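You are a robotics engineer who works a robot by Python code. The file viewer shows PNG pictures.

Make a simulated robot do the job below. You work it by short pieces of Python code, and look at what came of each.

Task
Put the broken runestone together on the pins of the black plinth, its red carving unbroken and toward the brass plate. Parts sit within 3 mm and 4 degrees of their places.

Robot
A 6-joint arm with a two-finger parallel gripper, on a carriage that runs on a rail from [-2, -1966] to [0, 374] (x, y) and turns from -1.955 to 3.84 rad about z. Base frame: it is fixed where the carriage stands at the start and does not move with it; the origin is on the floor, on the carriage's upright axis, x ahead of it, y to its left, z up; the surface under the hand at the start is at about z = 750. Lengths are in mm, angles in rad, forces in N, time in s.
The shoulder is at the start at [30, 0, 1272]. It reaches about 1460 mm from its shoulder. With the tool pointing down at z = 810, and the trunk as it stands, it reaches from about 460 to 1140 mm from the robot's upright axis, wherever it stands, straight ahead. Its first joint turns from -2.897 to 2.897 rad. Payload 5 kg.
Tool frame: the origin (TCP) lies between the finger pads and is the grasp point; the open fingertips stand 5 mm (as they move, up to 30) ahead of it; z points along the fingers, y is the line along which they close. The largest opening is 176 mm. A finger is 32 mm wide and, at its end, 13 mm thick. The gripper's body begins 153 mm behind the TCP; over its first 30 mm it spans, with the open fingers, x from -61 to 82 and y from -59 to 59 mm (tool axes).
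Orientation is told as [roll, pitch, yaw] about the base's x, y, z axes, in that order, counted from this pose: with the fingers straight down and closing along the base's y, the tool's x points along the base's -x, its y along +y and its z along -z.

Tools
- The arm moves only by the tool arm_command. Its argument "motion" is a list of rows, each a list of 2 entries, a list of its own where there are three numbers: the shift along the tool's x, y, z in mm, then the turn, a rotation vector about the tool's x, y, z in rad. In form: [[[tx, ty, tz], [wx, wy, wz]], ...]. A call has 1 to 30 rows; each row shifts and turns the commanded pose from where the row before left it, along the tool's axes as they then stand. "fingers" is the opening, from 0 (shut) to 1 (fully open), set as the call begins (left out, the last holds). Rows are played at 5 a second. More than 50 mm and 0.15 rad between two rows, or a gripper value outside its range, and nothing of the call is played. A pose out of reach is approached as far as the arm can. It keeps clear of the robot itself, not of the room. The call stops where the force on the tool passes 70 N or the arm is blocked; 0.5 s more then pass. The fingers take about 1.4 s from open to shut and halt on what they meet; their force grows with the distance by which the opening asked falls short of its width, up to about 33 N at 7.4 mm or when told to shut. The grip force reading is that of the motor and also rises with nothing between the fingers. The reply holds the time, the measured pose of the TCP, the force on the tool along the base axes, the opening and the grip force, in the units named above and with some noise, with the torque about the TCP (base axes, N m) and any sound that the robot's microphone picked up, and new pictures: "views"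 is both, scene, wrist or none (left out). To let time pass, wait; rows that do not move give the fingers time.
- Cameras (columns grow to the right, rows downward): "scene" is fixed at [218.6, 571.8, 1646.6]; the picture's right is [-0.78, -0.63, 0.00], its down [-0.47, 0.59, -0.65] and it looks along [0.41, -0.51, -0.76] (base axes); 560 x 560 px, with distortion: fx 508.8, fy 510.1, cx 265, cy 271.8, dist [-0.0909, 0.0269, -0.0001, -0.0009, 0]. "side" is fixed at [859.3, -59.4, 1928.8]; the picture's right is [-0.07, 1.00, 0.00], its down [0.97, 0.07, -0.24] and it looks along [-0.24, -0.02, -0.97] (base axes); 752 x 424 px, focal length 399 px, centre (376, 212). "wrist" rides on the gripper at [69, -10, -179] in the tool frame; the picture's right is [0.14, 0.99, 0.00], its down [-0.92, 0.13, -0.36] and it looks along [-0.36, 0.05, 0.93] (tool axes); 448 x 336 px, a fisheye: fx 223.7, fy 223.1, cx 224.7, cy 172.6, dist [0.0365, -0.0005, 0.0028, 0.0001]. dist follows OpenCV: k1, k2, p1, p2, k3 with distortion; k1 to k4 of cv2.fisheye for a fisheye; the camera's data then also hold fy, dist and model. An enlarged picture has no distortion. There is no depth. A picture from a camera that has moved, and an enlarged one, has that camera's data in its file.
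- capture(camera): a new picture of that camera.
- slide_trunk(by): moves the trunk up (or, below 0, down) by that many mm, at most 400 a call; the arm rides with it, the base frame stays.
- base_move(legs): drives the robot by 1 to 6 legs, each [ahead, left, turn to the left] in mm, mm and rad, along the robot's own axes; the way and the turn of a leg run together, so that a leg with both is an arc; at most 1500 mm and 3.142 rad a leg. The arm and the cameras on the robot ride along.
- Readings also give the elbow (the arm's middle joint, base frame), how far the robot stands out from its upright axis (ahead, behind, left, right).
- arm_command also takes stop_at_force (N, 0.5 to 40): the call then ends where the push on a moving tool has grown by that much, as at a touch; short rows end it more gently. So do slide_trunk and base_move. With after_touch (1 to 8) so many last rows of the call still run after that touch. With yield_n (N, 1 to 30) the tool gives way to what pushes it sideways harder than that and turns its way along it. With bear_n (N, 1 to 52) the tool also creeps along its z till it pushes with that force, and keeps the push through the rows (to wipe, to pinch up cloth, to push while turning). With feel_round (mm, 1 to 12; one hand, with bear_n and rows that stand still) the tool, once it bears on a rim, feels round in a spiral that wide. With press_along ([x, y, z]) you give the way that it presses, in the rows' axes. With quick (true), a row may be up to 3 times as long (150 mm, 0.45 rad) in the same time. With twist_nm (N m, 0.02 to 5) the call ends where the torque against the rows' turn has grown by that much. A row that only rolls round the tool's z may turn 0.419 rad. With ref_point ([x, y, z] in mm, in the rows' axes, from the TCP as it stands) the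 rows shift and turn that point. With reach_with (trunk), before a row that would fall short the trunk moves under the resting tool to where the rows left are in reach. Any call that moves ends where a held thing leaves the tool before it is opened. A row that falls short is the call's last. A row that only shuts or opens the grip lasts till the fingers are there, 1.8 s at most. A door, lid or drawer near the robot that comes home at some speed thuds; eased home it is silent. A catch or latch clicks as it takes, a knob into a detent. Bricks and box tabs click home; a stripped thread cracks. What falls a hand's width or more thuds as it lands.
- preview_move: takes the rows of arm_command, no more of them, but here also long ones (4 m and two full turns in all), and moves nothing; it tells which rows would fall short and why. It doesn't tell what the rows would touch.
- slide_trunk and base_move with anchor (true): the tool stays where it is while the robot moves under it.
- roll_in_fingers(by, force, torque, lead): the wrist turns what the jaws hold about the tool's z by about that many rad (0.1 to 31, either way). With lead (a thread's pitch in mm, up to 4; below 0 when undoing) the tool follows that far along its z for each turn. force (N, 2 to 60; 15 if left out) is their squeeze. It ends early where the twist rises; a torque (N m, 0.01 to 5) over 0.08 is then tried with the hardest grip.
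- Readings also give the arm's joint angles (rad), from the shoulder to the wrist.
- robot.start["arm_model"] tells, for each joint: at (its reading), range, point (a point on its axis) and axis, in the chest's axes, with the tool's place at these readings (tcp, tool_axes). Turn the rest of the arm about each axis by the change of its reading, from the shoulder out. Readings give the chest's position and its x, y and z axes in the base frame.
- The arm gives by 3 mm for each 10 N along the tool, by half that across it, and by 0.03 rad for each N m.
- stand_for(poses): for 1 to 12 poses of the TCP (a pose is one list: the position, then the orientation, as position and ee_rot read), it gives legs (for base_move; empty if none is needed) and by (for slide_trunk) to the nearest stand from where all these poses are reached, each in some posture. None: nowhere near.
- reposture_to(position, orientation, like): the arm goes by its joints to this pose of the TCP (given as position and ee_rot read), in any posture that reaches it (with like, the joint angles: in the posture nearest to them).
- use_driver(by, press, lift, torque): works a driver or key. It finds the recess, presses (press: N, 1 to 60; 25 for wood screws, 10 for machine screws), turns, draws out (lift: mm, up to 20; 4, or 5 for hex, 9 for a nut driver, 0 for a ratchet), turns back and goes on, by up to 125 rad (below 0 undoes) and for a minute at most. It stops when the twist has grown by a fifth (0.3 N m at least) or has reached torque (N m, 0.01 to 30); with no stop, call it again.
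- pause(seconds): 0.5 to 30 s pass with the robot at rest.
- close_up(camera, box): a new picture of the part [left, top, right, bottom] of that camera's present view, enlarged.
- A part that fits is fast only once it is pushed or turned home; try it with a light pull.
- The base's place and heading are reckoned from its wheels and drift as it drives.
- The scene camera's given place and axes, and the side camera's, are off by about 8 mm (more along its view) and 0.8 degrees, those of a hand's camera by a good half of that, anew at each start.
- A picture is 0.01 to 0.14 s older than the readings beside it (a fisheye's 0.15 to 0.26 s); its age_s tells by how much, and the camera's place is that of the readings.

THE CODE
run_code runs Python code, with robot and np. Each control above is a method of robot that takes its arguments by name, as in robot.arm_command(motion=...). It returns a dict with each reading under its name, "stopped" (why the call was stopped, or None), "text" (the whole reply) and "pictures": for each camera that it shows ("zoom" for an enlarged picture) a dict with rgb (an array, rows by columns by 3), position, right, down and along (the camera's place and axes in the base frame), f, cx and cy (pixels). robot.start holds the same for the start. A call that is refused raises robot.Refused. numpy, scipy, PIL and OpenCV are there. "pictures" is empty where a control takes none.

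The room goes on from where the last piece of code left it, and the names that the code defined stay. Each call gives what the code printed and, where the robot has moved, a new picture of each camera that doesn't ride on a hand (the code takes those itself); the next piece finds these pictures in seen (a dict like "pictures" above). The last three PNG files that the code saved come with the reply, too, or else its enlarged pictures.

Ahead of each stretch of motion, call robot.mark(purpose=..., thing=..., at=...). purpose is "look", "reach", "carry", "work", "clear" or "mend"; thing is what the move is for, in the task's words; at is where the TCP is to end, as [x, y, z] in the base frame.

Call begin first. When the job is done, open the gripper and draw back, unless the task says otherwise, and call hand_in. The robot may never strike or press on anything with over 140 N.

Request:
begin()

```text
The code runs in /workdir/runs/start0.
time_s: 0.0
position: [739.9, -455.7, 997.7]
ee_rot: [-0.001, -0.001, 0.0]
wrist_force: [0.3, 0.1, -0.4]
ft_torque: [0.01, 0.02, 0.01]
gripper_width: 175.9
gripper_force: 0.0
joint angles: [0.571, 0.843, 0.0, 1.625, 0.0, 0.674, -0.571]
elbow: [461.6, -280.7, 1671.3]
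trunk travel left (down, up): [-239.0, 111.0]
robot x, y, heading: [2.5, -2.5, -0.003]
stands out: [812.0, 247.0, 604.0, 2196.0]
chest position: [-0.3, 0.3, 1271.4]
chest axes: [[1.0, 0.0, 0.0], [0.0, 1.0, 0.0], [0.0, 0.0, 1.0]]
at 0 s; pictures: scene, side
```

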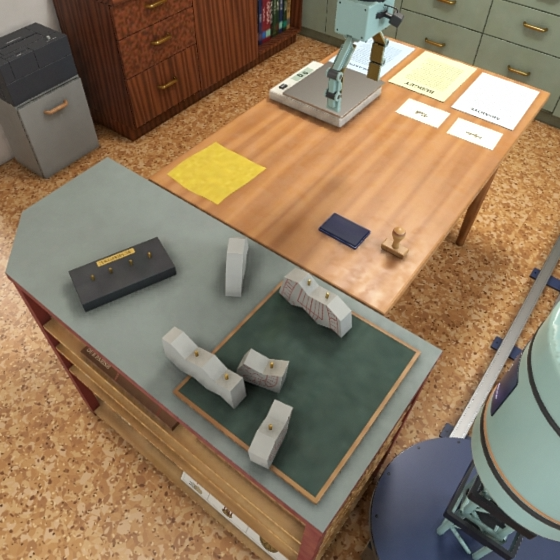

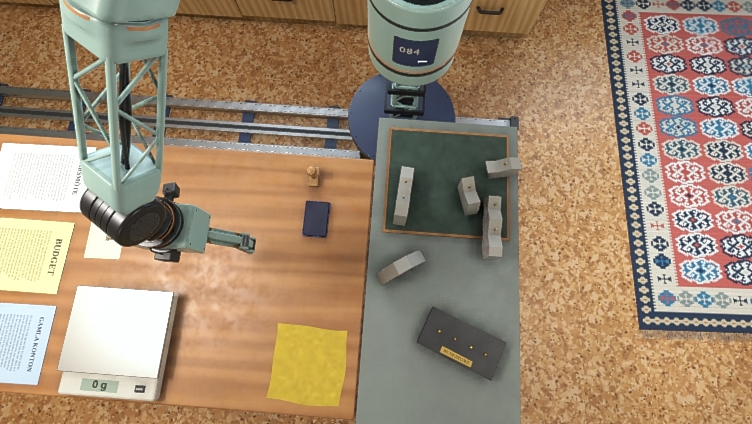

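```python
from PIL import Image
import cv2, json
print(robot.start.keys())
for k,v in robot.start.items():
    if k not in('pictures','text'): print(k,v)
for c,p in robot.start['pictures'].items():
    print(c,{k:v for k,v in p.items() if k!='rgb'})
def save(p,name):
    Image.fromarray(p['rgb']).save(name)
Z={}
def zoom(cam,box,name):
    r=robot.close_up(camera=cam,box=box)
    p=r['pictures']['zoom']; Z[name]=p; save(p,name+'.png')
    print(name,p['rgb'].shape,{k:v for k,v in p.items() if k!='rgb'})
    return p
zoom('scene',[150,220,370,480],'s1')
zoom('scene',[60,210,190,330],'s2')
zoom('side',[370,120,540,300],'d1')
```

```text
dict_keys(['stopped', 'text', 'time_s', 'position', 'ee_rot', 'wrist_force', 'ft_torque', 'gripper_width', 'gripper_force', 'joint angles', 'elbow', 'trunk travel left (down, up)', 'robot x, y, heading', 'stands out', 'chest position', 'chest axes', 'pictures', 'arm_model'])
stopped None
time_s 0.0
position [739.9, -455.7, 997.7]
ee_rot [-0.001, -0.001, 0.0]
wrist_force [0.3, 0.1, -0.4]
ft_torque [0.01, 0.02, 0.01]
gripper_width 175.9
gripper_force 0.0
joint angles [0.571, 0.843, 0.0, 1.625, 0.0, 0.674, -0.571]
elbow [461.6, -280.7, 1671.3]
trunk travel left (down, up) [-239.0, 111.0]
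robot x, y, heading [2.5, -2.5, -0.003]
stands out [812.0, 247.0, 604.0, 2196.0]
chest position [-0.3, 0.3, 1271.4]
chest axes [[1.0, 0.0, 0.0], [0.0, 1.0, 0.0], [0.0, 0.0, 1.0]]
arm_model {'at': [0.5709, 0.84369, 0.0, 1.6242, -0.00017, 0.6737, -0.5709], 'range': [[-2.86234, 2.86234], [-1.46608, 2.05949], [0.0, 0.0], [0.03491, 2.56563], [-2.86234, 2.86234], [-2.00713, 2.00713], [-3.00197, 3.00197]], 'point': [[30.0, 0.0, -178.0], [30.0, 0.0, 0.0], [152.5, -78.7, 129.5], [463.5, -278.5, 398.1], [572.1, -348.2, 308.6], [740.0, -456.1, 58.6], [740.0, -456.1, -11.4]], 'axis': [[0.0, 0.0, -1.0], [0.5404, 0.8414, 0.0], [0.0, 0.0, 0.0], [0.5404, 0.8414, 0.0], [0.5249, -0.3372, -0.7815], [0.5404, 0.8414, -0.0001], [-0.0001, 0.0, -1.0]], 'slides': [False, False, False, False, False, False, False], 'tcp': [740.0, -456.1, -274.4], 'tool_axes': [[-1.0, 0.0, 0.0001], [0.0, 1.0, 0.0], [-0.0001, 0.0, -1.0]]}
scene {'position': array([ 218.6,  571.8, 1646.6]), 'right': array([-0.7806, -0.6251,  0.    ]), 'down': array([-0.4739,  0.5918, -0.6521]), 'along': array([ 0.4076, -0.509 , -0.7581]), 'f': 508.8, 'cx': 265.0, 'cy': 271.8, 'fy': 510.1, 'dist': array([-0.0909,  0.0269, -0.0001, -0.0009,  0.    ]), 'model': 'radial', 'age_s': 0.077}
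wrist {'position': array([ 671.4, -465.9, 1176.8]), 'right': array([-1.364e-01,  9.906e-01,  7.000e-04]), 'down': array([0.9233, 0.1269, 0.3624]), 'along': array([ 0.3589,  0.0501, -0.9321]), 'f': 223.7, 'cx': 224.7, 'cy': 172.6, 'fy': 223.1, 'dist': array([ 0.0365, -0.0005,  0.0028,  0.0001]), 'model': 'fisheye', 'age_s': 0.2}
side {'position': array([ 859.3,  -59.4, 1928.8]), 'right': array([-0.0731,  0.9973,  0.    ]), 'down': array([ 0.9692,  0.071 , -0.236 ]), 'along': array([-0.2354, -0.0172, -0.9717]), 'f': 398.8, 'cx': 376.0, 'cy': 212.0, 'age_s': 0.124}
s1 (560, 560, 3) {'position': array([ 218.6,  571.8, 1646.6]), 'right': array([-0.7806, -0.6251,  0.    ]), 'down': array([-0.4739,  0.5918, -0.6521]), 'along': array([ 0.4076, -0.509 , -0.7581]), 'f': 1080.8, 'cx': 290.5, 'cy': 110.1, 'age_s': 0.077}
s2 (560, 560, 3) {'position': array([ 218.6,  571.8, 1646.6]), 'right': array([-0.7806, -0.6251,  0.    ]), 'down': array([-0.4739,  0.5918, -0.6521]), 'along': array([ 0.4076, -0.509 , -0.7581]), 'f': 2144.1, 'cx': 876.4, 'cy': 287.6, 'age_s': 0.077}
d1 (424, 752, 3) {'position': array([ 859.3,  -59.4, 1928.8]), 'right': array([-0.0731,  0.9973,  0.    ]), 'down': array([ 0.9692,  0.071 , -0.236 ]), 'along': array([-0.2354, -0.0172, -0.9717]), 'f': 939.4, 'cx': 189.9, 'cy': 216.7, 'age_s': 0.124}
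at 0 s; pictures: s1.png, s2.png, d1.png
```

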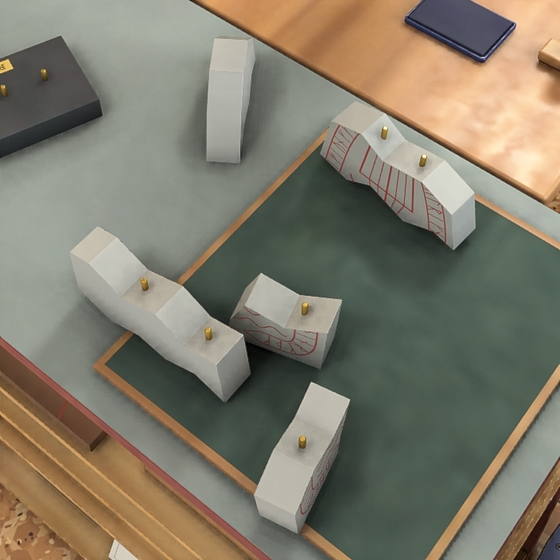

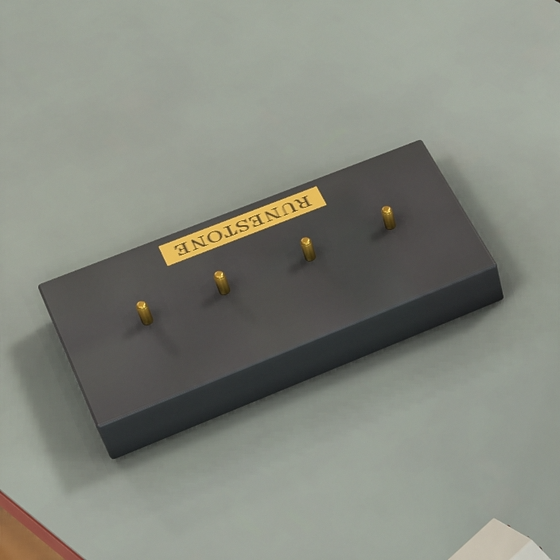

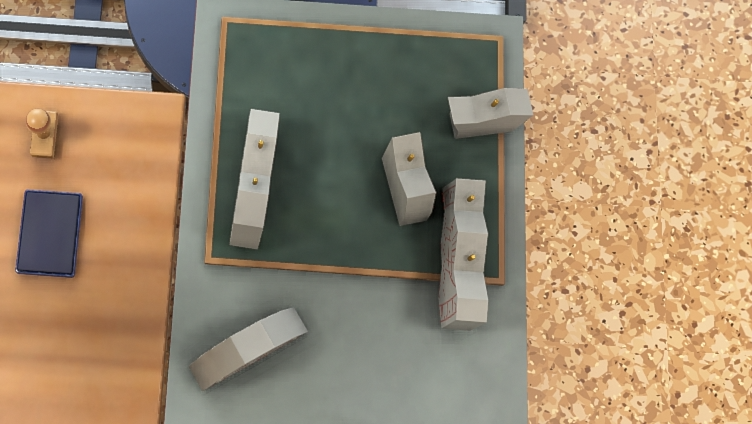

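```python
zoom('scene',[268,255,362,349],'sA')
zoom('scene',[155,318,255,418],'sB')
zoom('scene',[225,330,305,410],'sC')
```

```text
sA (560, 560, 3) {'position': array([ 218.6,  571.8, 1646.6]), 'right': array([-0.7806, -0.6251,  0.    ]), 'down': array([-0.4739,  0.5918, -0.6521]), 'along': array([ 0.4076, -0.509 , -0.7581]), 'f': 3012.7, 'cx': -18.0, 'cy': 100.4, 'age_s': 0.077}
sB (560, 560, 3) {'position': array([ 218.6,  571.8, 1646.6]), 'right': array([-0.7806, -0.6251,  0.    ]), 'down': array([-0.4739,  0.5918, -0.6521]), 'along': array([ 0.4076, -0.509 , -0.7581]), 'f': 2811.9, 'cx': 614.9, 'cy': -255.0, 'age_s': 0.077}
sC (560, 560, 3) {'position': array([ 218.6,  571.8, 1646.6]), 'right': array([-0.7806, -0.6251,  0.    ]), 'down': array([-0.4739,  0.5918, -0.6521]), 'along': array([ 0.4076, -0.509 , -0.7581]), 'f': 3530.3, 'cx': 279.6, 'cy': -403.5, 'age_s': 0.077}
at 0 s; pictures: sA.png, sB.png, sC.png
```

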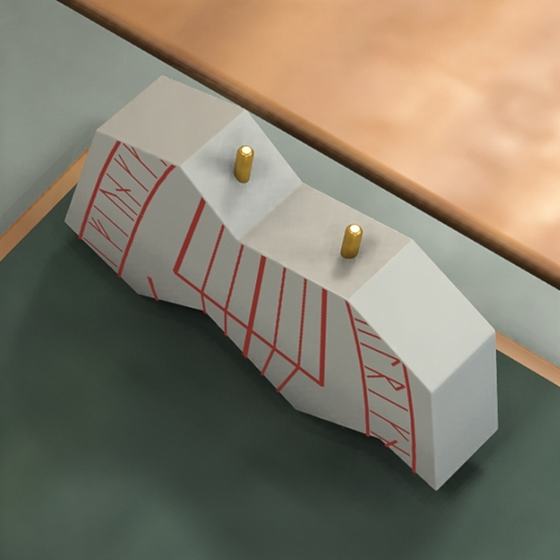

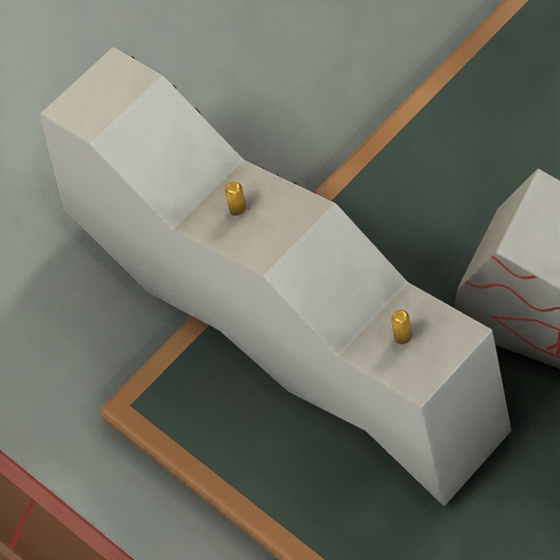

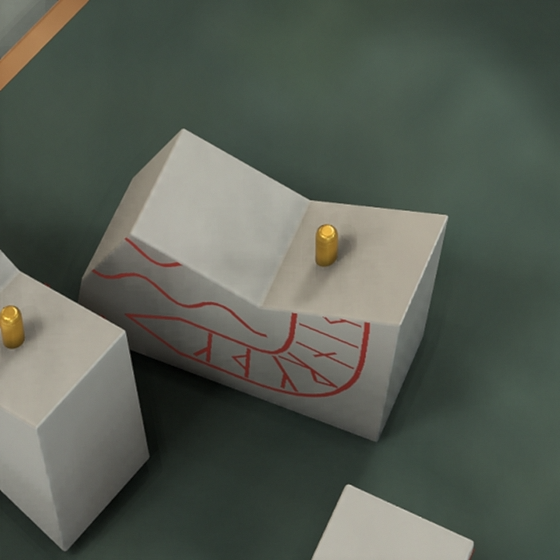

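```python
zoom('scene',[230,390,315,475],'sD')
zoom('scene',[195,225,280,310],'sE')
zoom('side',[395,300,535,385],'dP')
```

```text
sD (560, 560, 3) {'position': array([ 218.6,  571.8, 1646.6]), 'right': array([-0.7806, -0.6251,  0.    ]), 'down': array([-0.4739,  0.5918, -0.6521]), 'along': array([ 0.4076, -0.509 , -0.7581]), 'f': 3261.0, 'cx': 230.7, 'cy': -759.5, 'age_s': 0.077}
sE (560, 560, 3) {'position': array([ 218.6,  571.8, 1646.6]), 'right': array([-0.7806, -0.6251,  0.    ]), 'down': array([-0.4739,  0.5918, -0.6521]), 'along': array([ 0.4076, -0.509 , -0.7581]), 'f': 3346.1, 'cx': 461.1, 'cy': 308.0, 'age_s': 0.077}
dP (424, 752, 3) {'position': array([ 859.3,  -59.4, 1928.8]), 'right': array([-0.0731,  0.9973,  0.    ]), 'down': array([ 0.9692,  0.071 , -0.236 ]), 'along': array([-0.2354, -0.0172, -0.9717]), 'f': 1989.3, 'cx': -68.0, 'cy': -439.0, 'age_s': 0.124}
at 0 s; pictures: sD.png, sE.png, dP.png
```

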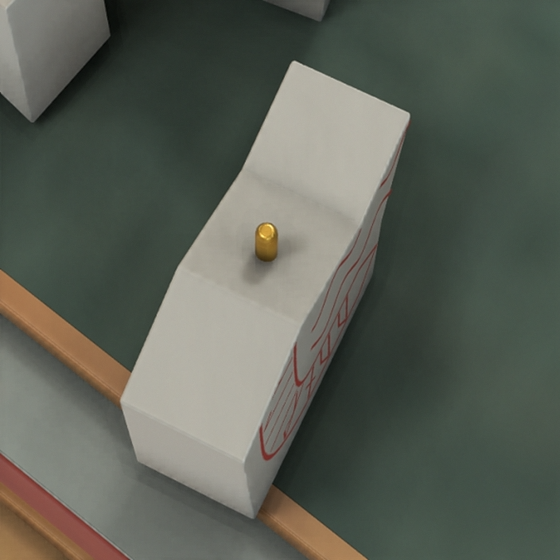

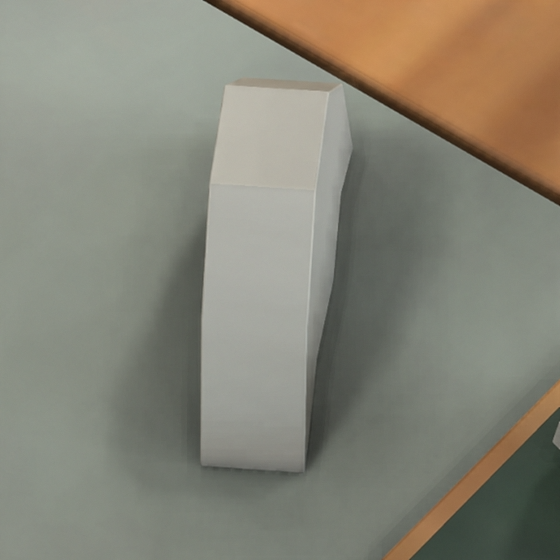

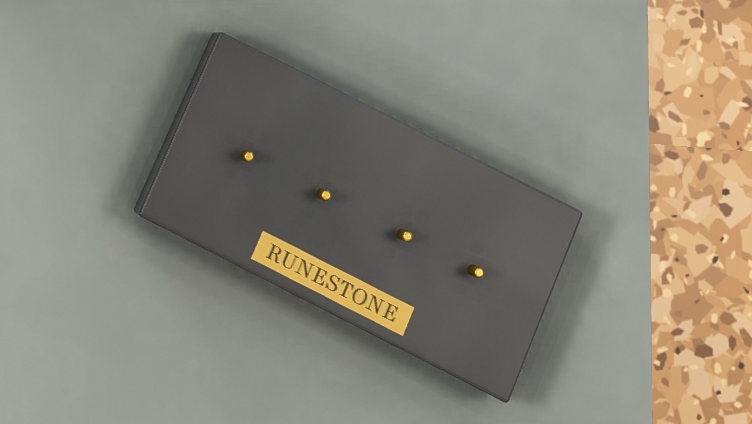

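```python
zoom('side',[345,160,470,231],'dA')
zoom('side',[425,150,550,221],'dCD')
zoom('side',[425,192,550,263],'dB')
```

```text
dA (424, 752, 3) {'position': array([ 859.3,  -59.4, 1928.8]), 'right': array([-0.0731,  0.9973,  0.    ]), 'down': array([ 0.9692,  0.071 , -0.236 ]), 'along': array([-0.2354, -0.0172, -0.9717]), 'f': 2381.5, 'cx': 187.9, 'cy': 310.5, 'age_s': 0.124}
dCD (424, 752, 3) {'position': array([ 859.3,  -59.4, 1928.8]), 'right': array([-0.0731,  0.9973,  0.    ]), 'down': array([ 0.9692,  0.071 , -0.236 ]), 'along': array([-0.2354, -0.0172, -0.9717]), 'f': 2381.5, 'cx': -289.9, 'cy': 370.3, 'age_s': 0.124}
dB (424, 752, 3) {'position': array([ 859.3,  -59.4, 1928.8]), 'right': array([-0.0731,  0.9973,  0.    ]), 'down': array([ 0.9692,  0.071 , -0.236 ]), 'along': array([-0.2354, -0.0172, -0.9717]), 'f': 2381.5, 'cx': -289.9, 'cy': 119.4, 'age_s': 0.124}
at 0 s; pictures: dA.png, dCD.png, dB.png
```

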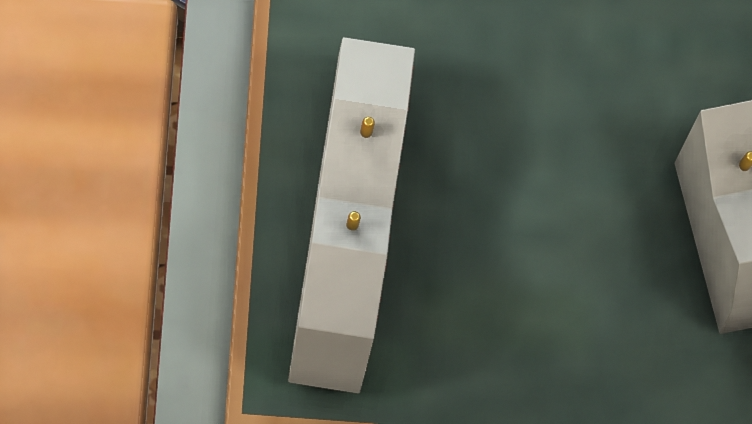

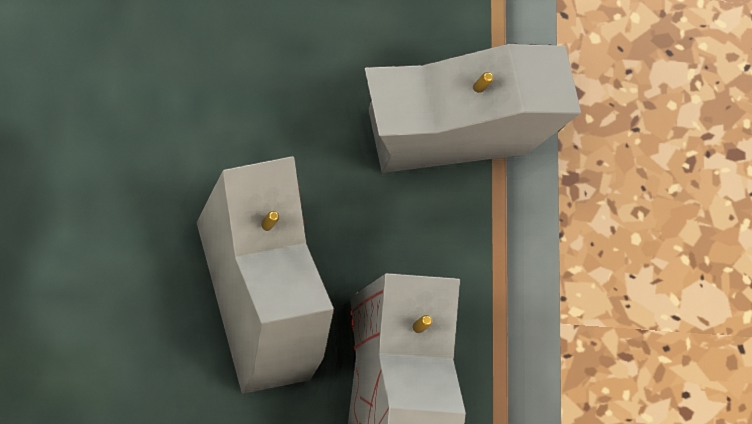

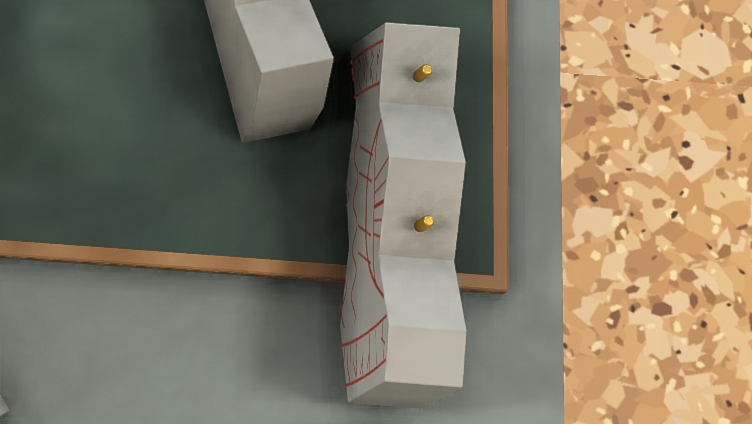

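```python
zoom('side',[345,230,470,301],'dE')
zoom('scene',[60,225,180,320],'sP')
r=robot.capture(camera='wrist'); save(r['pictures']['wrist'],'w0.png')
```

```text
dE (424, 752, 3) {'position': array([ 859.3,  -59.4, 1928.8]), 'right': array([-0.0731,  0.9973,  0.    ]), 'down': array([ 0.9692,  0.071 , -0.236 ]), 'along': array([-0.2354, -0.0172, -0.9717]), 'f': 2381.5, 'cx': 187.9, 'cy': -107.5, 'age_s': 0.124}
sP (560, 560, 3) {'position': array([ 218.6,  571.8, 1646.6]), 'right': array([-0.7806, -0.6251,  0.    ]), 'down': array([-0.4739,  0.5918, -0.6521]), 'along': array([ 0.4076, -0.509 , -0.7581]), 'f': 2321.1, 'cx': 948.4, 'cy': 276.6, 'age_s': 0.077}
at 0 s; pictures: dE.png, sP.png, w0.png
```

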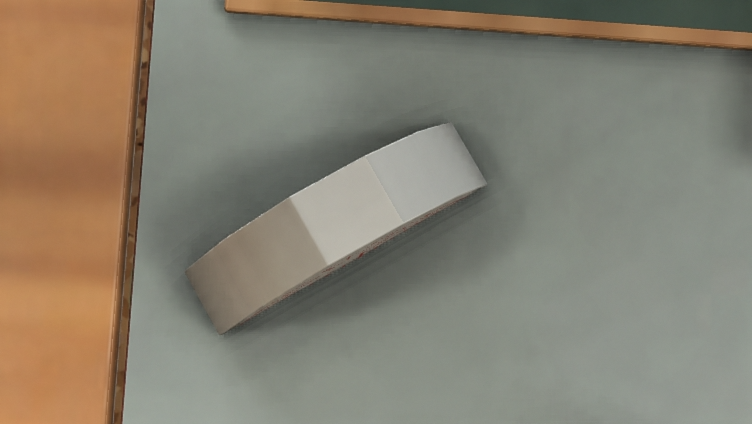

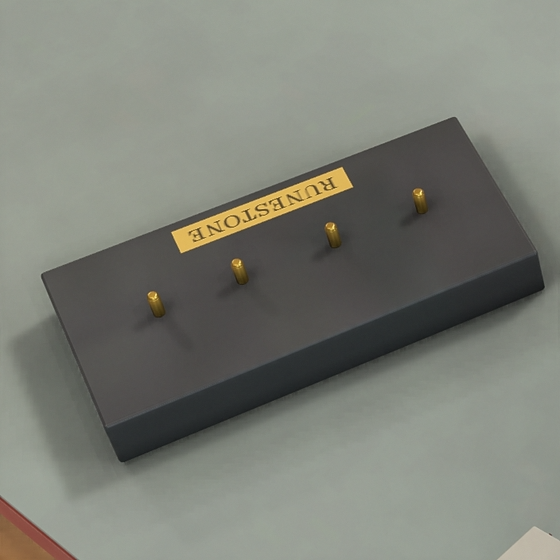

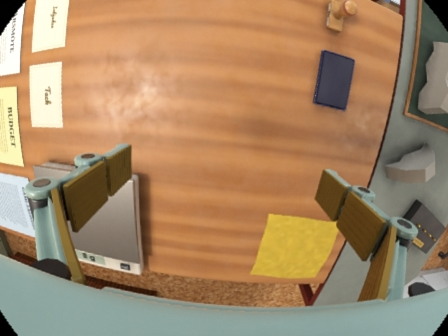

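```python
def ray(p,uv):
    d=np.array(p['along'])+np.array(p['right'])*(uv[0]-p['cx'])/p['f']+np.array(p['down'])*(uv[1]-p['cy'])/p.get('fy',p['f'])
    return np.array(p['position'],float),d/np.linalg.norm(d)
def tri(obs):
    A=np.zeros((3,3));b=np.zeros(3);rs=[]
    for n,uv in obs:
        o,d=ray(Z[n],uv);M=np.eye(3)-np.outer(d,d);A+=M;b+=M@o;rs.append((o,M))
    X=np.linalg.solve(A,b)
    return X,[np.linalg.norm(M@(X-o)) for o,M in rs]
def onz(n,uv,z):
    o,d=ray(Z[n],uv);return o+d*(z-o[2])/d[2]
obs={
'P1':[('sP',(152,296)),('dP',(479,272))],
'P2':[('sP',(237,263)),('dP',(407,236))],
'P3':[('sP',(331,227)),('dP',(326,195))],
'P4':[('sP',(418,192)),('dP',(249,156))],
'Pc1':[('sP',(41,274)),('dP',(508,402))],
'Pc2':[('sP',(457,117)),('dP',(140,212))],
'Pc3':[('sP',(537,251)),('dP',(220,33))],
'Pc4':[('sP',(107,428)),('dP',(582,213))],
'Ap1':[('sA',(246,149)),('dA',(354,215))],
'Ap2':[('sA',(354,228)),('dA',(369,121))],
'Bp1':[('sB',(234,186)),('dB',(428,220))],
'Bp2':[('sB',(401,314)),('dB',(427,70))],
'Cp':[('sC',(328,231)),('dCD',(273,216))],
'Dp':[('sD',(267,230)),('dCD',(488,77))],
'Cf0':[('sC',(400,324)),('dCD',(294,157))],
'Cb0':[('sC',(447,215)),('dCD',(224,170))],
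'Cf1':[('sC',(262,305)),('dCD',(305,244))],
'Cb1':[('sC',(309,200)),('dCD',(235,257))],
'Cf2':[('sC',(131,234)),('dCD',(333,308))],
'Cb2':[('sC',(183,129)),('dCD',(261,322))],
'Df0':[('sD',(410,114)),('dCD',(366,68))],
'Db0':[('sD',(293,61)),('dCD',(378,136))],
'Df1':[('sD',(361,222)),('dCD',(424,65))],
'Db1':[('sD',(243,170)),('dCD',(436,133))],
'Df2':[('sD',(299,322)),('dCD',(510,44))],
'Db2':[('sD',(176,269)),('dCD',(523,113))],
'Df3':[('sD',(246,460)),('dCD',(567,46))],
'Db3':[('sD',(121,402)),('dCD',(580,113))],
'Bf0':[('sB',(492,331)),('dB',(386,23))],
'Bb0':[('sB',(421,404)),('dB',(459,28))],
'Bf1':[('sB',(408,283)),('dB',(381,103))],
'Bb1':[('sB',(337,355)),('dB',(454,108))],
'Bf2':[('sB',(334,203)),('dB',(390,156))],
'Bb2':[('sB',(264,275)),('dB',(465,161))],
'Bf3':[('sB',(244,160)),('dB',(381,257))],
'Bb3':[('sB',(174,231)),('dB',(454,262))],
'Bf4':[('sB',(163,76)),('dB',(390,325))],
'Bb4':[('sB',(92,144)),('dB',(466,330))],
'Bf5':[('sB',(113,47)),('dB',(386,382))],
'Bb5':[('sB',(41,115)),('dB',(463,387))],
'Af0':[('sA',(431,392)),('dA',(415,48))],
'Ab0':[('sA',(495,333)),('dA',(343,38))],
'Af1':[('sA',(347,299)),('dA',(408,110))],
'Ab1':[('sA',(413,240)),('dA',(334,99))],
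'Af2':[('sA',(242,243)),('dA',(392,208))],
'Ab2':[('sA',(304,182)),('dA',(318,197))],
'Af3':[('sA',(178,166)),('dA',(386,253))],
'Ab3':[('sA',(245,109)),('dA',(311,243))],
'Af4':[('sA',(97,131)),('dA',(374,338))],
'Ab4':[('sA',(163,75)),('dA',(298,327))],
'Ef1':[('sE',(210,184)),('dE',(403,221))],
'Eb1':[('sE',(316,190)),('dE',(366,155))],
'Ef2':[('sE',(225,85)),('dE',(328,265))],
'Eb2':[('sE',(330,91)),('dE',(290,197))],
}
T={}
for k,o in obs.items():
    X,r=tri(o);T[k]=X;print(k,X.round(1),np.round(r[0],1))
```

```text
P1 [959.8 247.  798.9] 5.1
P2 [944.3 207.9 799.2] 5.2
P3 [926.4 163.7 799.3] 5.3
P4 [909.4 121.3 800.5] 5.6
Pc1 [1026.   266.7  784.8] 4.9
Pc2 [943.8  65.  787.1] 5.7
Pc3 [845.2 104.8 787.3] 5.6
Pc4 [925.6 306.3 784.2] 4.3
Ap1 [ 5.538e+02 -3.000e-01  8.601e+02] 6.2
Ap2 [506.8   4.  858.4] 6.0
Bp1 [623.7 260.  846.2] 4.7
Bp2 [550.6 260.1 842.8] 4.4
Cp [503.2 188.1 837.8] 5.1
Dp [428.5 287.5 848.1] 4.6
Cf0 [472.3 197.7 837. ] 4.9
Cb0 [481.8 164.3 837.3] 5.3
Cf1 [509.8 207.9 819. ] 4.8
Cb1 [519.5 174.6 819. ] 5.5
Cf2 [545.  218.8 832.4] 5.0
Cb2 [554.8 184.9 832.2] 5.5
Df0 [422.6 232.8 833.4] 4.8
Db0 [456.8 239.5 831.9] 5.0
Df1 [416.2 262.8 827. ] 4.6
Db1 [450.1 269.8 824.2] 4.8
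Df2 [408.6 299.8 842.9] 4.5
Db2 [442.4 307.2 839.5] 4.8
Df3 [401.1 331.9 828.7] 3.7
Db3 [435.1 339.1 826.5] 4.4
Bf0 [526.8 243.  834.8] 4.7
Bb0 [527.  277.3 836.2] 4.7
Bf1 [563.7 243.3 825.5] 4.5
Bb1 [563.7 277.8 826.3] 4.5
Bf2 [594.3 243.1 844. ] 5.0
Bb2 [593.8 277.6 844.4] 4.6
Bf3 [638.4 243.3 826.8] 4.2
Bb3 [638.  277.9 825.7] 4.2
Bf4 [673.7 243.1 844.7] 4.6
Bb4 [673.2 277.7 844.7] 4.3
Bf5 [699.2 243.  838.8] 4.5
Bb5 [698.6 278.2 838.5] 4.2
Af0 [458.5  25.7 830.7] 5.9
Ab0 [455.5  -9.4 828.9] 6.0
Af1 [496.   22.7 847.3] 5.8
Ab1 [492.9 -12.7 846.3] 5.9
Af2 [541.5  18.2 836.4] 5.4
Ab2 [539.5 -16.9 837.4] 6.0
Af3 [569.7  16.2 854.6] 6.5
Ab3 [567.2 -19.2 854.1] 6.3
Af4 [607.2  13.2 842.2] 5.8
Ab4 [604.7 -22.6 842. ] 5.9
Ef1 [746.2  34.8 839.4] 6.4
Eb1 [717.2  15.9 840.2] 5.9
Ef2 [768.9   1.5 844.9] 6.1
Eb2 [739.5 -17.8 845.4] 5.9
at 0 s; pictures: none, as the robot has not moved
```

```python
from scipy.spatial.transform import Rotation as Rot, Slerp
R0=np.diag([-1.,1,-1])
def Rof(rpy): return Rot.from_euler('xyz',rpy).as_matrix()@R0
def rpy_of(R): return Rot.from_matrix(R@R0.T).as_euler('xyz')
def wz(box,name,show=True):
    r=robot.close_up(camera='wrist',box=box)
    p=r['pictures']['zoom']; Z[name]=p
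    p['tcp']=np.array(r['position']) if 'position' in r else None
    p['rpy']=np.array(r['ee_rot']) if 'ee_rot' in r else None
    if show: save(p,name+'.png')
    print(name,p['rgb'].shape,{k:v for k,v in p.items() if k!='rgb'})
    return r
r=wz([368,130,448,270],'w0a')
print(r.keys()); print(r['text'])
r=wz([360,10,448,130],'w0b')
r=wz([20,130,160,250],'w0c')
```

```text
w0a (448, 448, 3) {'position': array([ 671.4, -465.9, 1176.8]), 'right': array([-1.364e-01,  9.906e-01,  7.000e-04]), 'down': array([0.9233, 0.1269, 0.3624]), 'along': array([ 0.3589,  0.0501, -0.9321]), 'f': 461.6, 'cx': -309.9, 'cy': 129.2, 'age_s': 0.2, 'tcp': None, 'rpy': None}
dict_keys(['stopped', 'text', '2.06 times; it has an f, cx and cy of its own', 'pictures'])
2.06 times; it has an f, cx and cy of its own
w0b (448, 448, 3) {'position': array([ 671.4, -465.9, 1176.8]), 'right': array([-1.364e-01,  9.906e-01,  7.000e-04]), 'down': array([0.9233, 0.1269, 0.3624]), 'along': array([ 0.3589,  0.0501, -0.9321]), 'f': 232.5, 'cx': -50.7, 'cy': 498.3, 'age_s': 0.2, 'tcp': None, 'rpy': None}
w0c (448, 448, 3) {'position': array([ 671.4, -465.9, 1176.8]), 'right': array([-1.364e-01,  9.906e-01,  7.000e-04]), 'down': array([0.9233, 0.1269, 0.3624]), 'along': array([ 0.3589,  0.0501, -0.9321]), 'f': 447.9, 'cx': 580.9, 'cy': 172.0, 'age_s': 0.2, 'tcp': None, 'rpy': None}
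at 0 s; pictures: w0a.png, w0b.png, w0c.png
```

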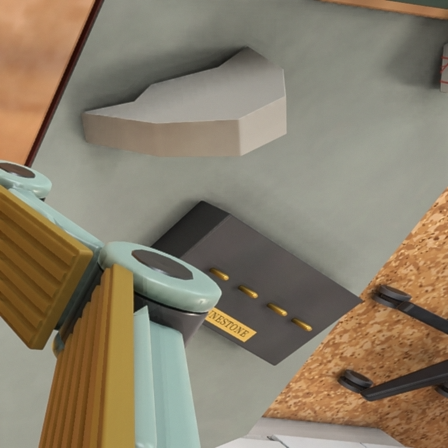

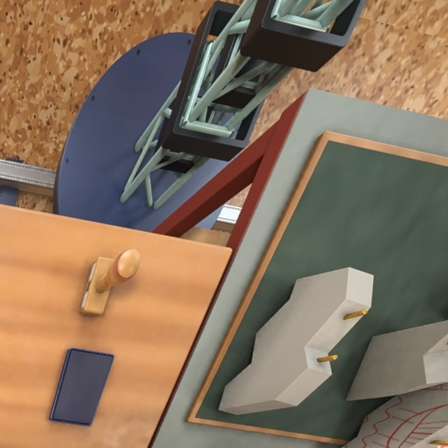

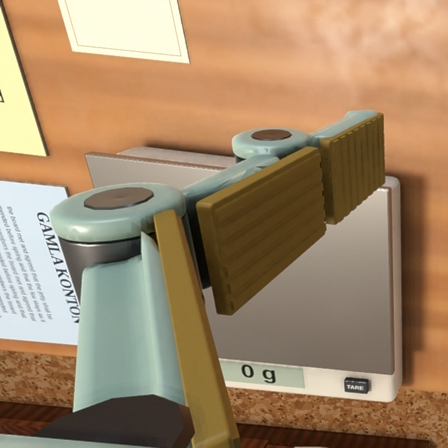

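```python
from scipy.interpolate import PchipInterpolator
state={'p':np.array(robot.start['position']),'R':Rof([0,0,0]),'last':robot.start}
def mkrows(wps,p0=None,R0_=None,vmax=42,wmax=0.135,nmin=3,ease=True):
    # wps: list of (pos, [roll,pitch,yaw] unwrapped); smooth path through them
    p0=state['p'] if p0 is None else p0; Ra=state['R'] if R0_ is None else R0_
    e0=rpy_of(Ra)
    P=np.array([np.r_[p0,e0]]+[np.r_[np.array(p,float),np.array(e,float)] for p,e in wps])
    seg=[max(np.linalg.norm(b[:3]-a[:3])/vmax,np.linalg.norm(b[3:]-a[3:])/wmax,1e-3) for a,b in zip(P[:-1],P[1:])]
    s=np.r_[0,np.cumsum(seg)]
    if len(P)>2: f=PchipInterpolator(s,P,axis=0)
    else: f=lambda x:P[0]+np.outer(np.asarray(x)/s[-1],P[1]-P[0])
    ss=np.linspace(0,s[-1],1500);Q=f(ss)
    c=np.r_[0,np.cumsum(np.maximum(np.linalg.norm(np.diff(Q[:,:3],axis=0),axis=1)/vmax,np.linalg.norm(np.diff(Q[:,3:],axis=0),axis=1)/wmax)+1e-9)]
    L=c[-1]
    n=max(nmin,int(np.ceil(L+(2 if ease else 0))))
    w=np.ones(n)
    if ease and n>=5: w[0]=w[-1]=0.35;w[1]=w[-2]=0.75
    elif ease and n>=3: w[0]=w[-1]=0.55
    t=np.cumsum(w)/w.sum()*L
    Qs=f(np.interp(t,c,ss));Qs[-1]=P[-1]
    rows=[];p=p0.copy();R=Ra.copy()
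    for q in Qs:
        Rn=Rof(q[3:]);rows.append([(R.T@(q[:3]-p)).tolist(),Rot.from_matrix(R.T@Rn).as_rotvec().tolist()]);p=q[:3];R=Rn
    return rows,p,R
def rep(r):
    print({k:r.get(k) for k in('stopped','time_s','position','ee_rot','wrist_force','ft_torque','gripper_width','gripper_force','joint angles')})
    for l in r['text'].split('\n'):
        if not any(l.startswith(k) for k in('time_s','position','ee_rot','wrist_force','ft_torque','gripper_','joint angles','elbow','robot x','stands out','chest')): print('  >',l)
def go(wps,width=None,vmax=42,wmax=0.135,nmin=3,hold=0,ease=True,**kw):
    rows,p,R=mkrows(wps,vmax=vmax,wmax=wmax,nmin=nmin,ease=ease)
    rows+= [[[0,0,0],[0,0,0]]]*hold
    assert len(rows)<=30,len(rows)
    if width is not None: kw['fingers']=width/176
    r=robot.arm_command(motion=rows,**kw)
    state['last']=r
    if r['stopped']: state['p']=np.array(r['position']);state['R']=Rof(r['ee_rot'])
    else: state['p']=p;state['R']=R
    print(len(rows),'rows; cmd',p.round(1),rpy_of(R).round(4));rep(r)
    return r
W={}
def wcap(name,show=False):
    r=robot.capture(camera='wrist');p=r['pictures']['wrist'];W[name]=p;state['w']=p
    p['tcp']=np.array(state['last']['position']);p['rpy']=np.array(state['last']['ee_rot'])
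    if show: Image.fromarray(p['rgb']).resize((896,672),Image.LANCZOS).save(name+'.png')
    return p
def fproj(p,X):
    d=np.array(X)-p['position'];x,y,z=d@p['right'],d@p['down'],d@p['along']
    r=np.hypot(x,y);th=np.arctan2(r,z);k=p['dist'];td=th*(1+k[0]*th**2+k[1]*th**4+k[2]*th**6+k[3]*th**8)
    return np.array([p['cx']+p['f']*td*x/r,p['cy']+p['fy']*td*y/r])
def wzoom(name,X,size_mm,show=True):
    p=state['w'];uv=fproj(p,X);h=max(size_mm/np.linalg.norm(np.array(X)-p['position'])*p['f']/2,20)
    h=min(h,160);u=np.clip(uv[0],h,448-h);v=np.clip(uv[1],h*.75,336-h*.75)
    box=[int(u-h),int(v-h*.75),int(u+h),int(v+h*.75)]
    r=robot.close_up(camera='wrist',box=box);q=r['pictures']['zoom'];Z[name]=q;q['cam']='wrist';q['stop']=[k for k in W if W[k] is p][0]
    if show: Image.fromarray(q['rgb']).resize((q['rgb'].shape[1]*2,q['rgb'].shape[0]*2),Image.BICUBIC).save(name+'.png')
    print(name,box,q['rgb'].shape,round(q['f'],1))
    return q
robot.mark(purpose='reach',thing='bottom right piece of the runestone',at=[512,190,828])
r=go([([615,-90,965],[0,0,0.17])],width=62)
p=wcap('w1',True);print({k:v for k,v in p.items() if k!='rgb'})
```

```text
12 rows; cmd [615. -90. 965.] [0.   0.   0.17]
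{'stopped': None, 'time_s': 3.0, 'position': [614.0, -89.4, 963.6], 'ee_rot': [-0.003, -0.003, 0.17], 'wrist_force': [-0.4, 0.3, 0.7], 'ft_torque': [0.03, -0.02, 0.05], 'gripper_width': 61.7, 'gripper_force': 0.1, 'joint angles': [0.152, 0.682, 0.0, 2.243, -0.009, 0.211, -0.314]}
  > joints allow a turn about the tool's z of: [3.316, -2.618]
  > trunk travel left (down, up): [-239.0, 111.0]
{'position': array([ 547.2, -111. , 1144. ]), 'right': array([-0.3029,  0.9531, -0.0042]), 'down': array([0.8863, 0.2834, 0.3664]), 'along': array([ 0.3504,  0.1072, -0.9304]), 'f': 223.7, 'cx': 224.7, 'cy': 172.6, 'fy': 223.1, 'dist': array([ 0.0365, -0.0005,  0.0028,  0.0001]), 'model': 'fisheye', 'age_s': 0.199, 'tcp': array([614. , -89.4, 963.6]), 'rpy': array([-0.003, -0.003,  0.17 ])}
at 3 s; pictures: scene, side, w1.png
```

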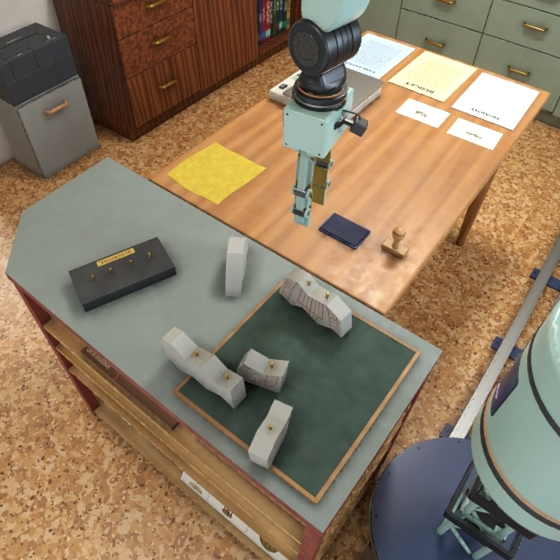

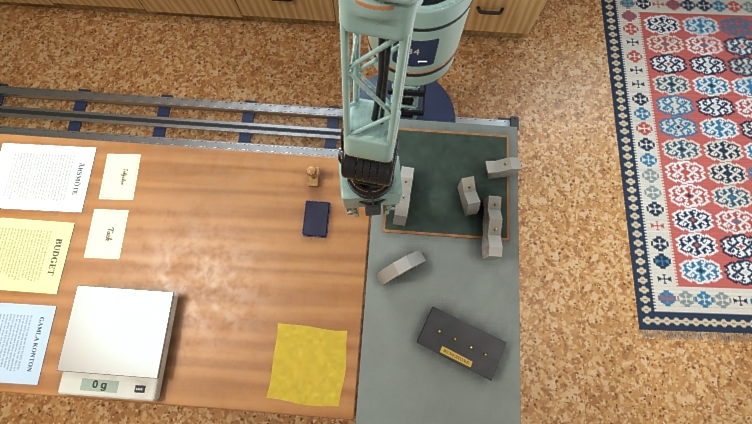

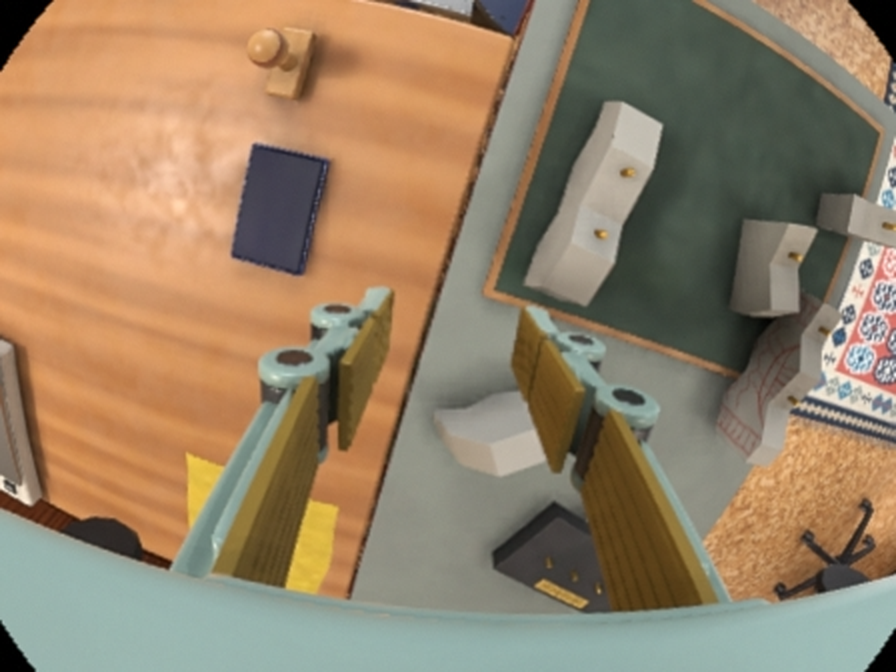

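```python
for i in range(3):
    r=robot.capture(camera='wrist');p=r['pictures']['wrist'];print(r['text'],p['position'],p['right'],p['along'])
p=wcap('w1')
wzoom('w1A',[530,0,820],260)
wzoom('w1C',[490,220,805],190)
wzoom('w1B',[612,250,805],230)
```

```text
taken [ 547.2 -111.  1144. ] [-0.3029  0.9531 -0.0042] [ 0.3504  0.1072 -0.9304]
taken [ 547.2 -111.  1144. ] [-0.3029  0.9531 -0.0042] [ 0.3504  0.1072 -0.9304]
taken [ 547.2 -111.  1144. ] [-0.3029  0.9531 -0.0042] [ 0.3504  0.1072 -0.9304]
w1A [216, 39, 386, 166] (448, 448, 3) 434.6
w1C [358, 95, 448, 162] (448, 448, 3) 523.0
w1B [335, 151, 438, 228] (448, 448, 3) 541.7
at 3 s; pictures: w1A.png, w1C.png, w1B.png
```

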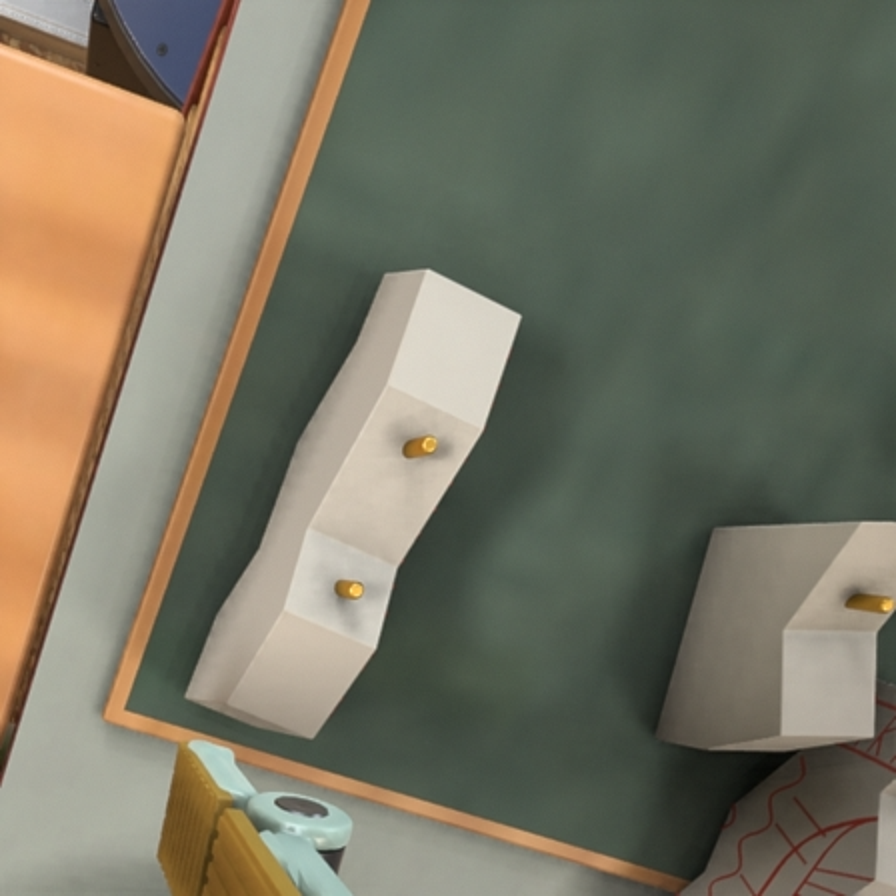

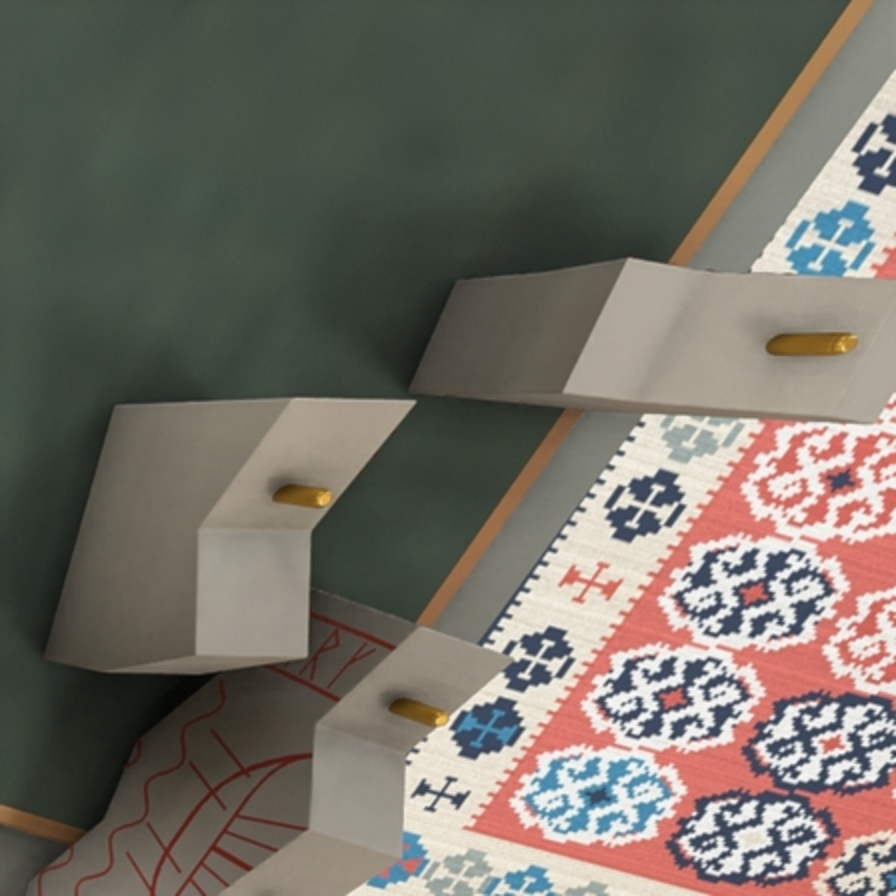

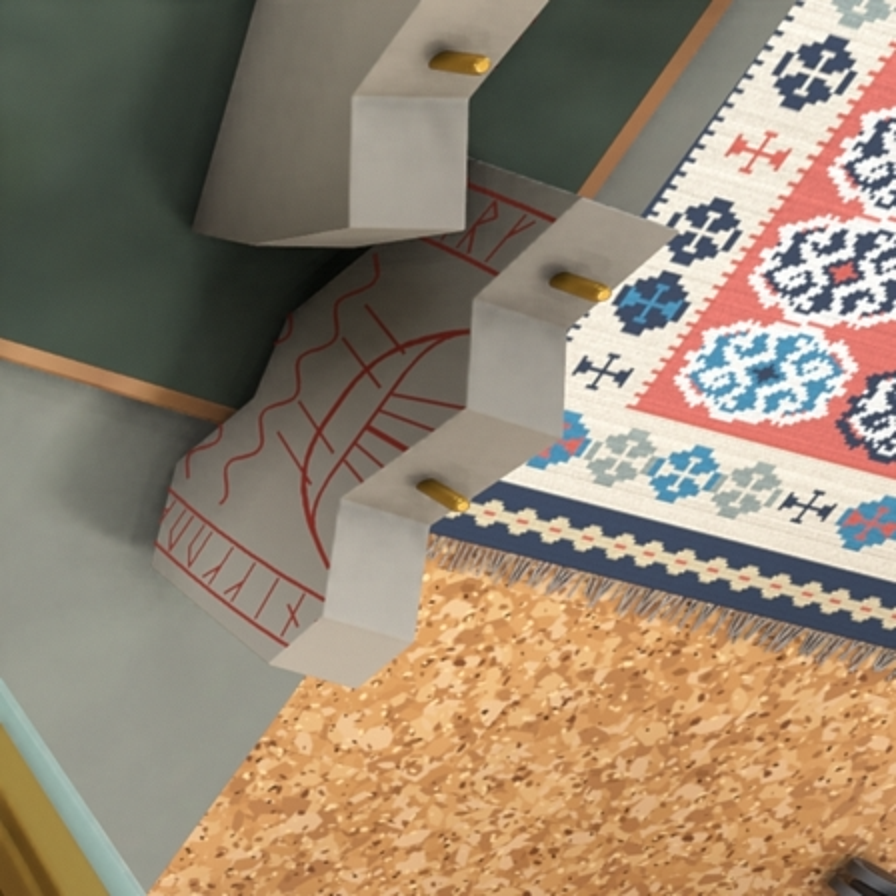

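```python
wzoom('w1A2',[530,0,820],170)
wzoom('w1E',[745,5,810],150)
wzoom('w1P',[935,185,785],220)
wzoom('w1C2',[512,190,805],110,False)
wzoom('w1D',[430,270,805],110,False)
```

```text
w1A2 [245, 61, 356, 144] (448, 448, 3) 716.9
w1E [212, 189, 295, 251] (448, 448, 3) 1131.4
w1P [250, 259, 331, 320] (448, 448, 3) 940.5
w1C2 [362, 113, 416, 154] (448, 448, 3) 1019.3
w1D [400, 93, 448, 128] (448, 448, 3) 814.4
at 3 s; pictures: w1A2.png, w1E.png, w1P.png
```

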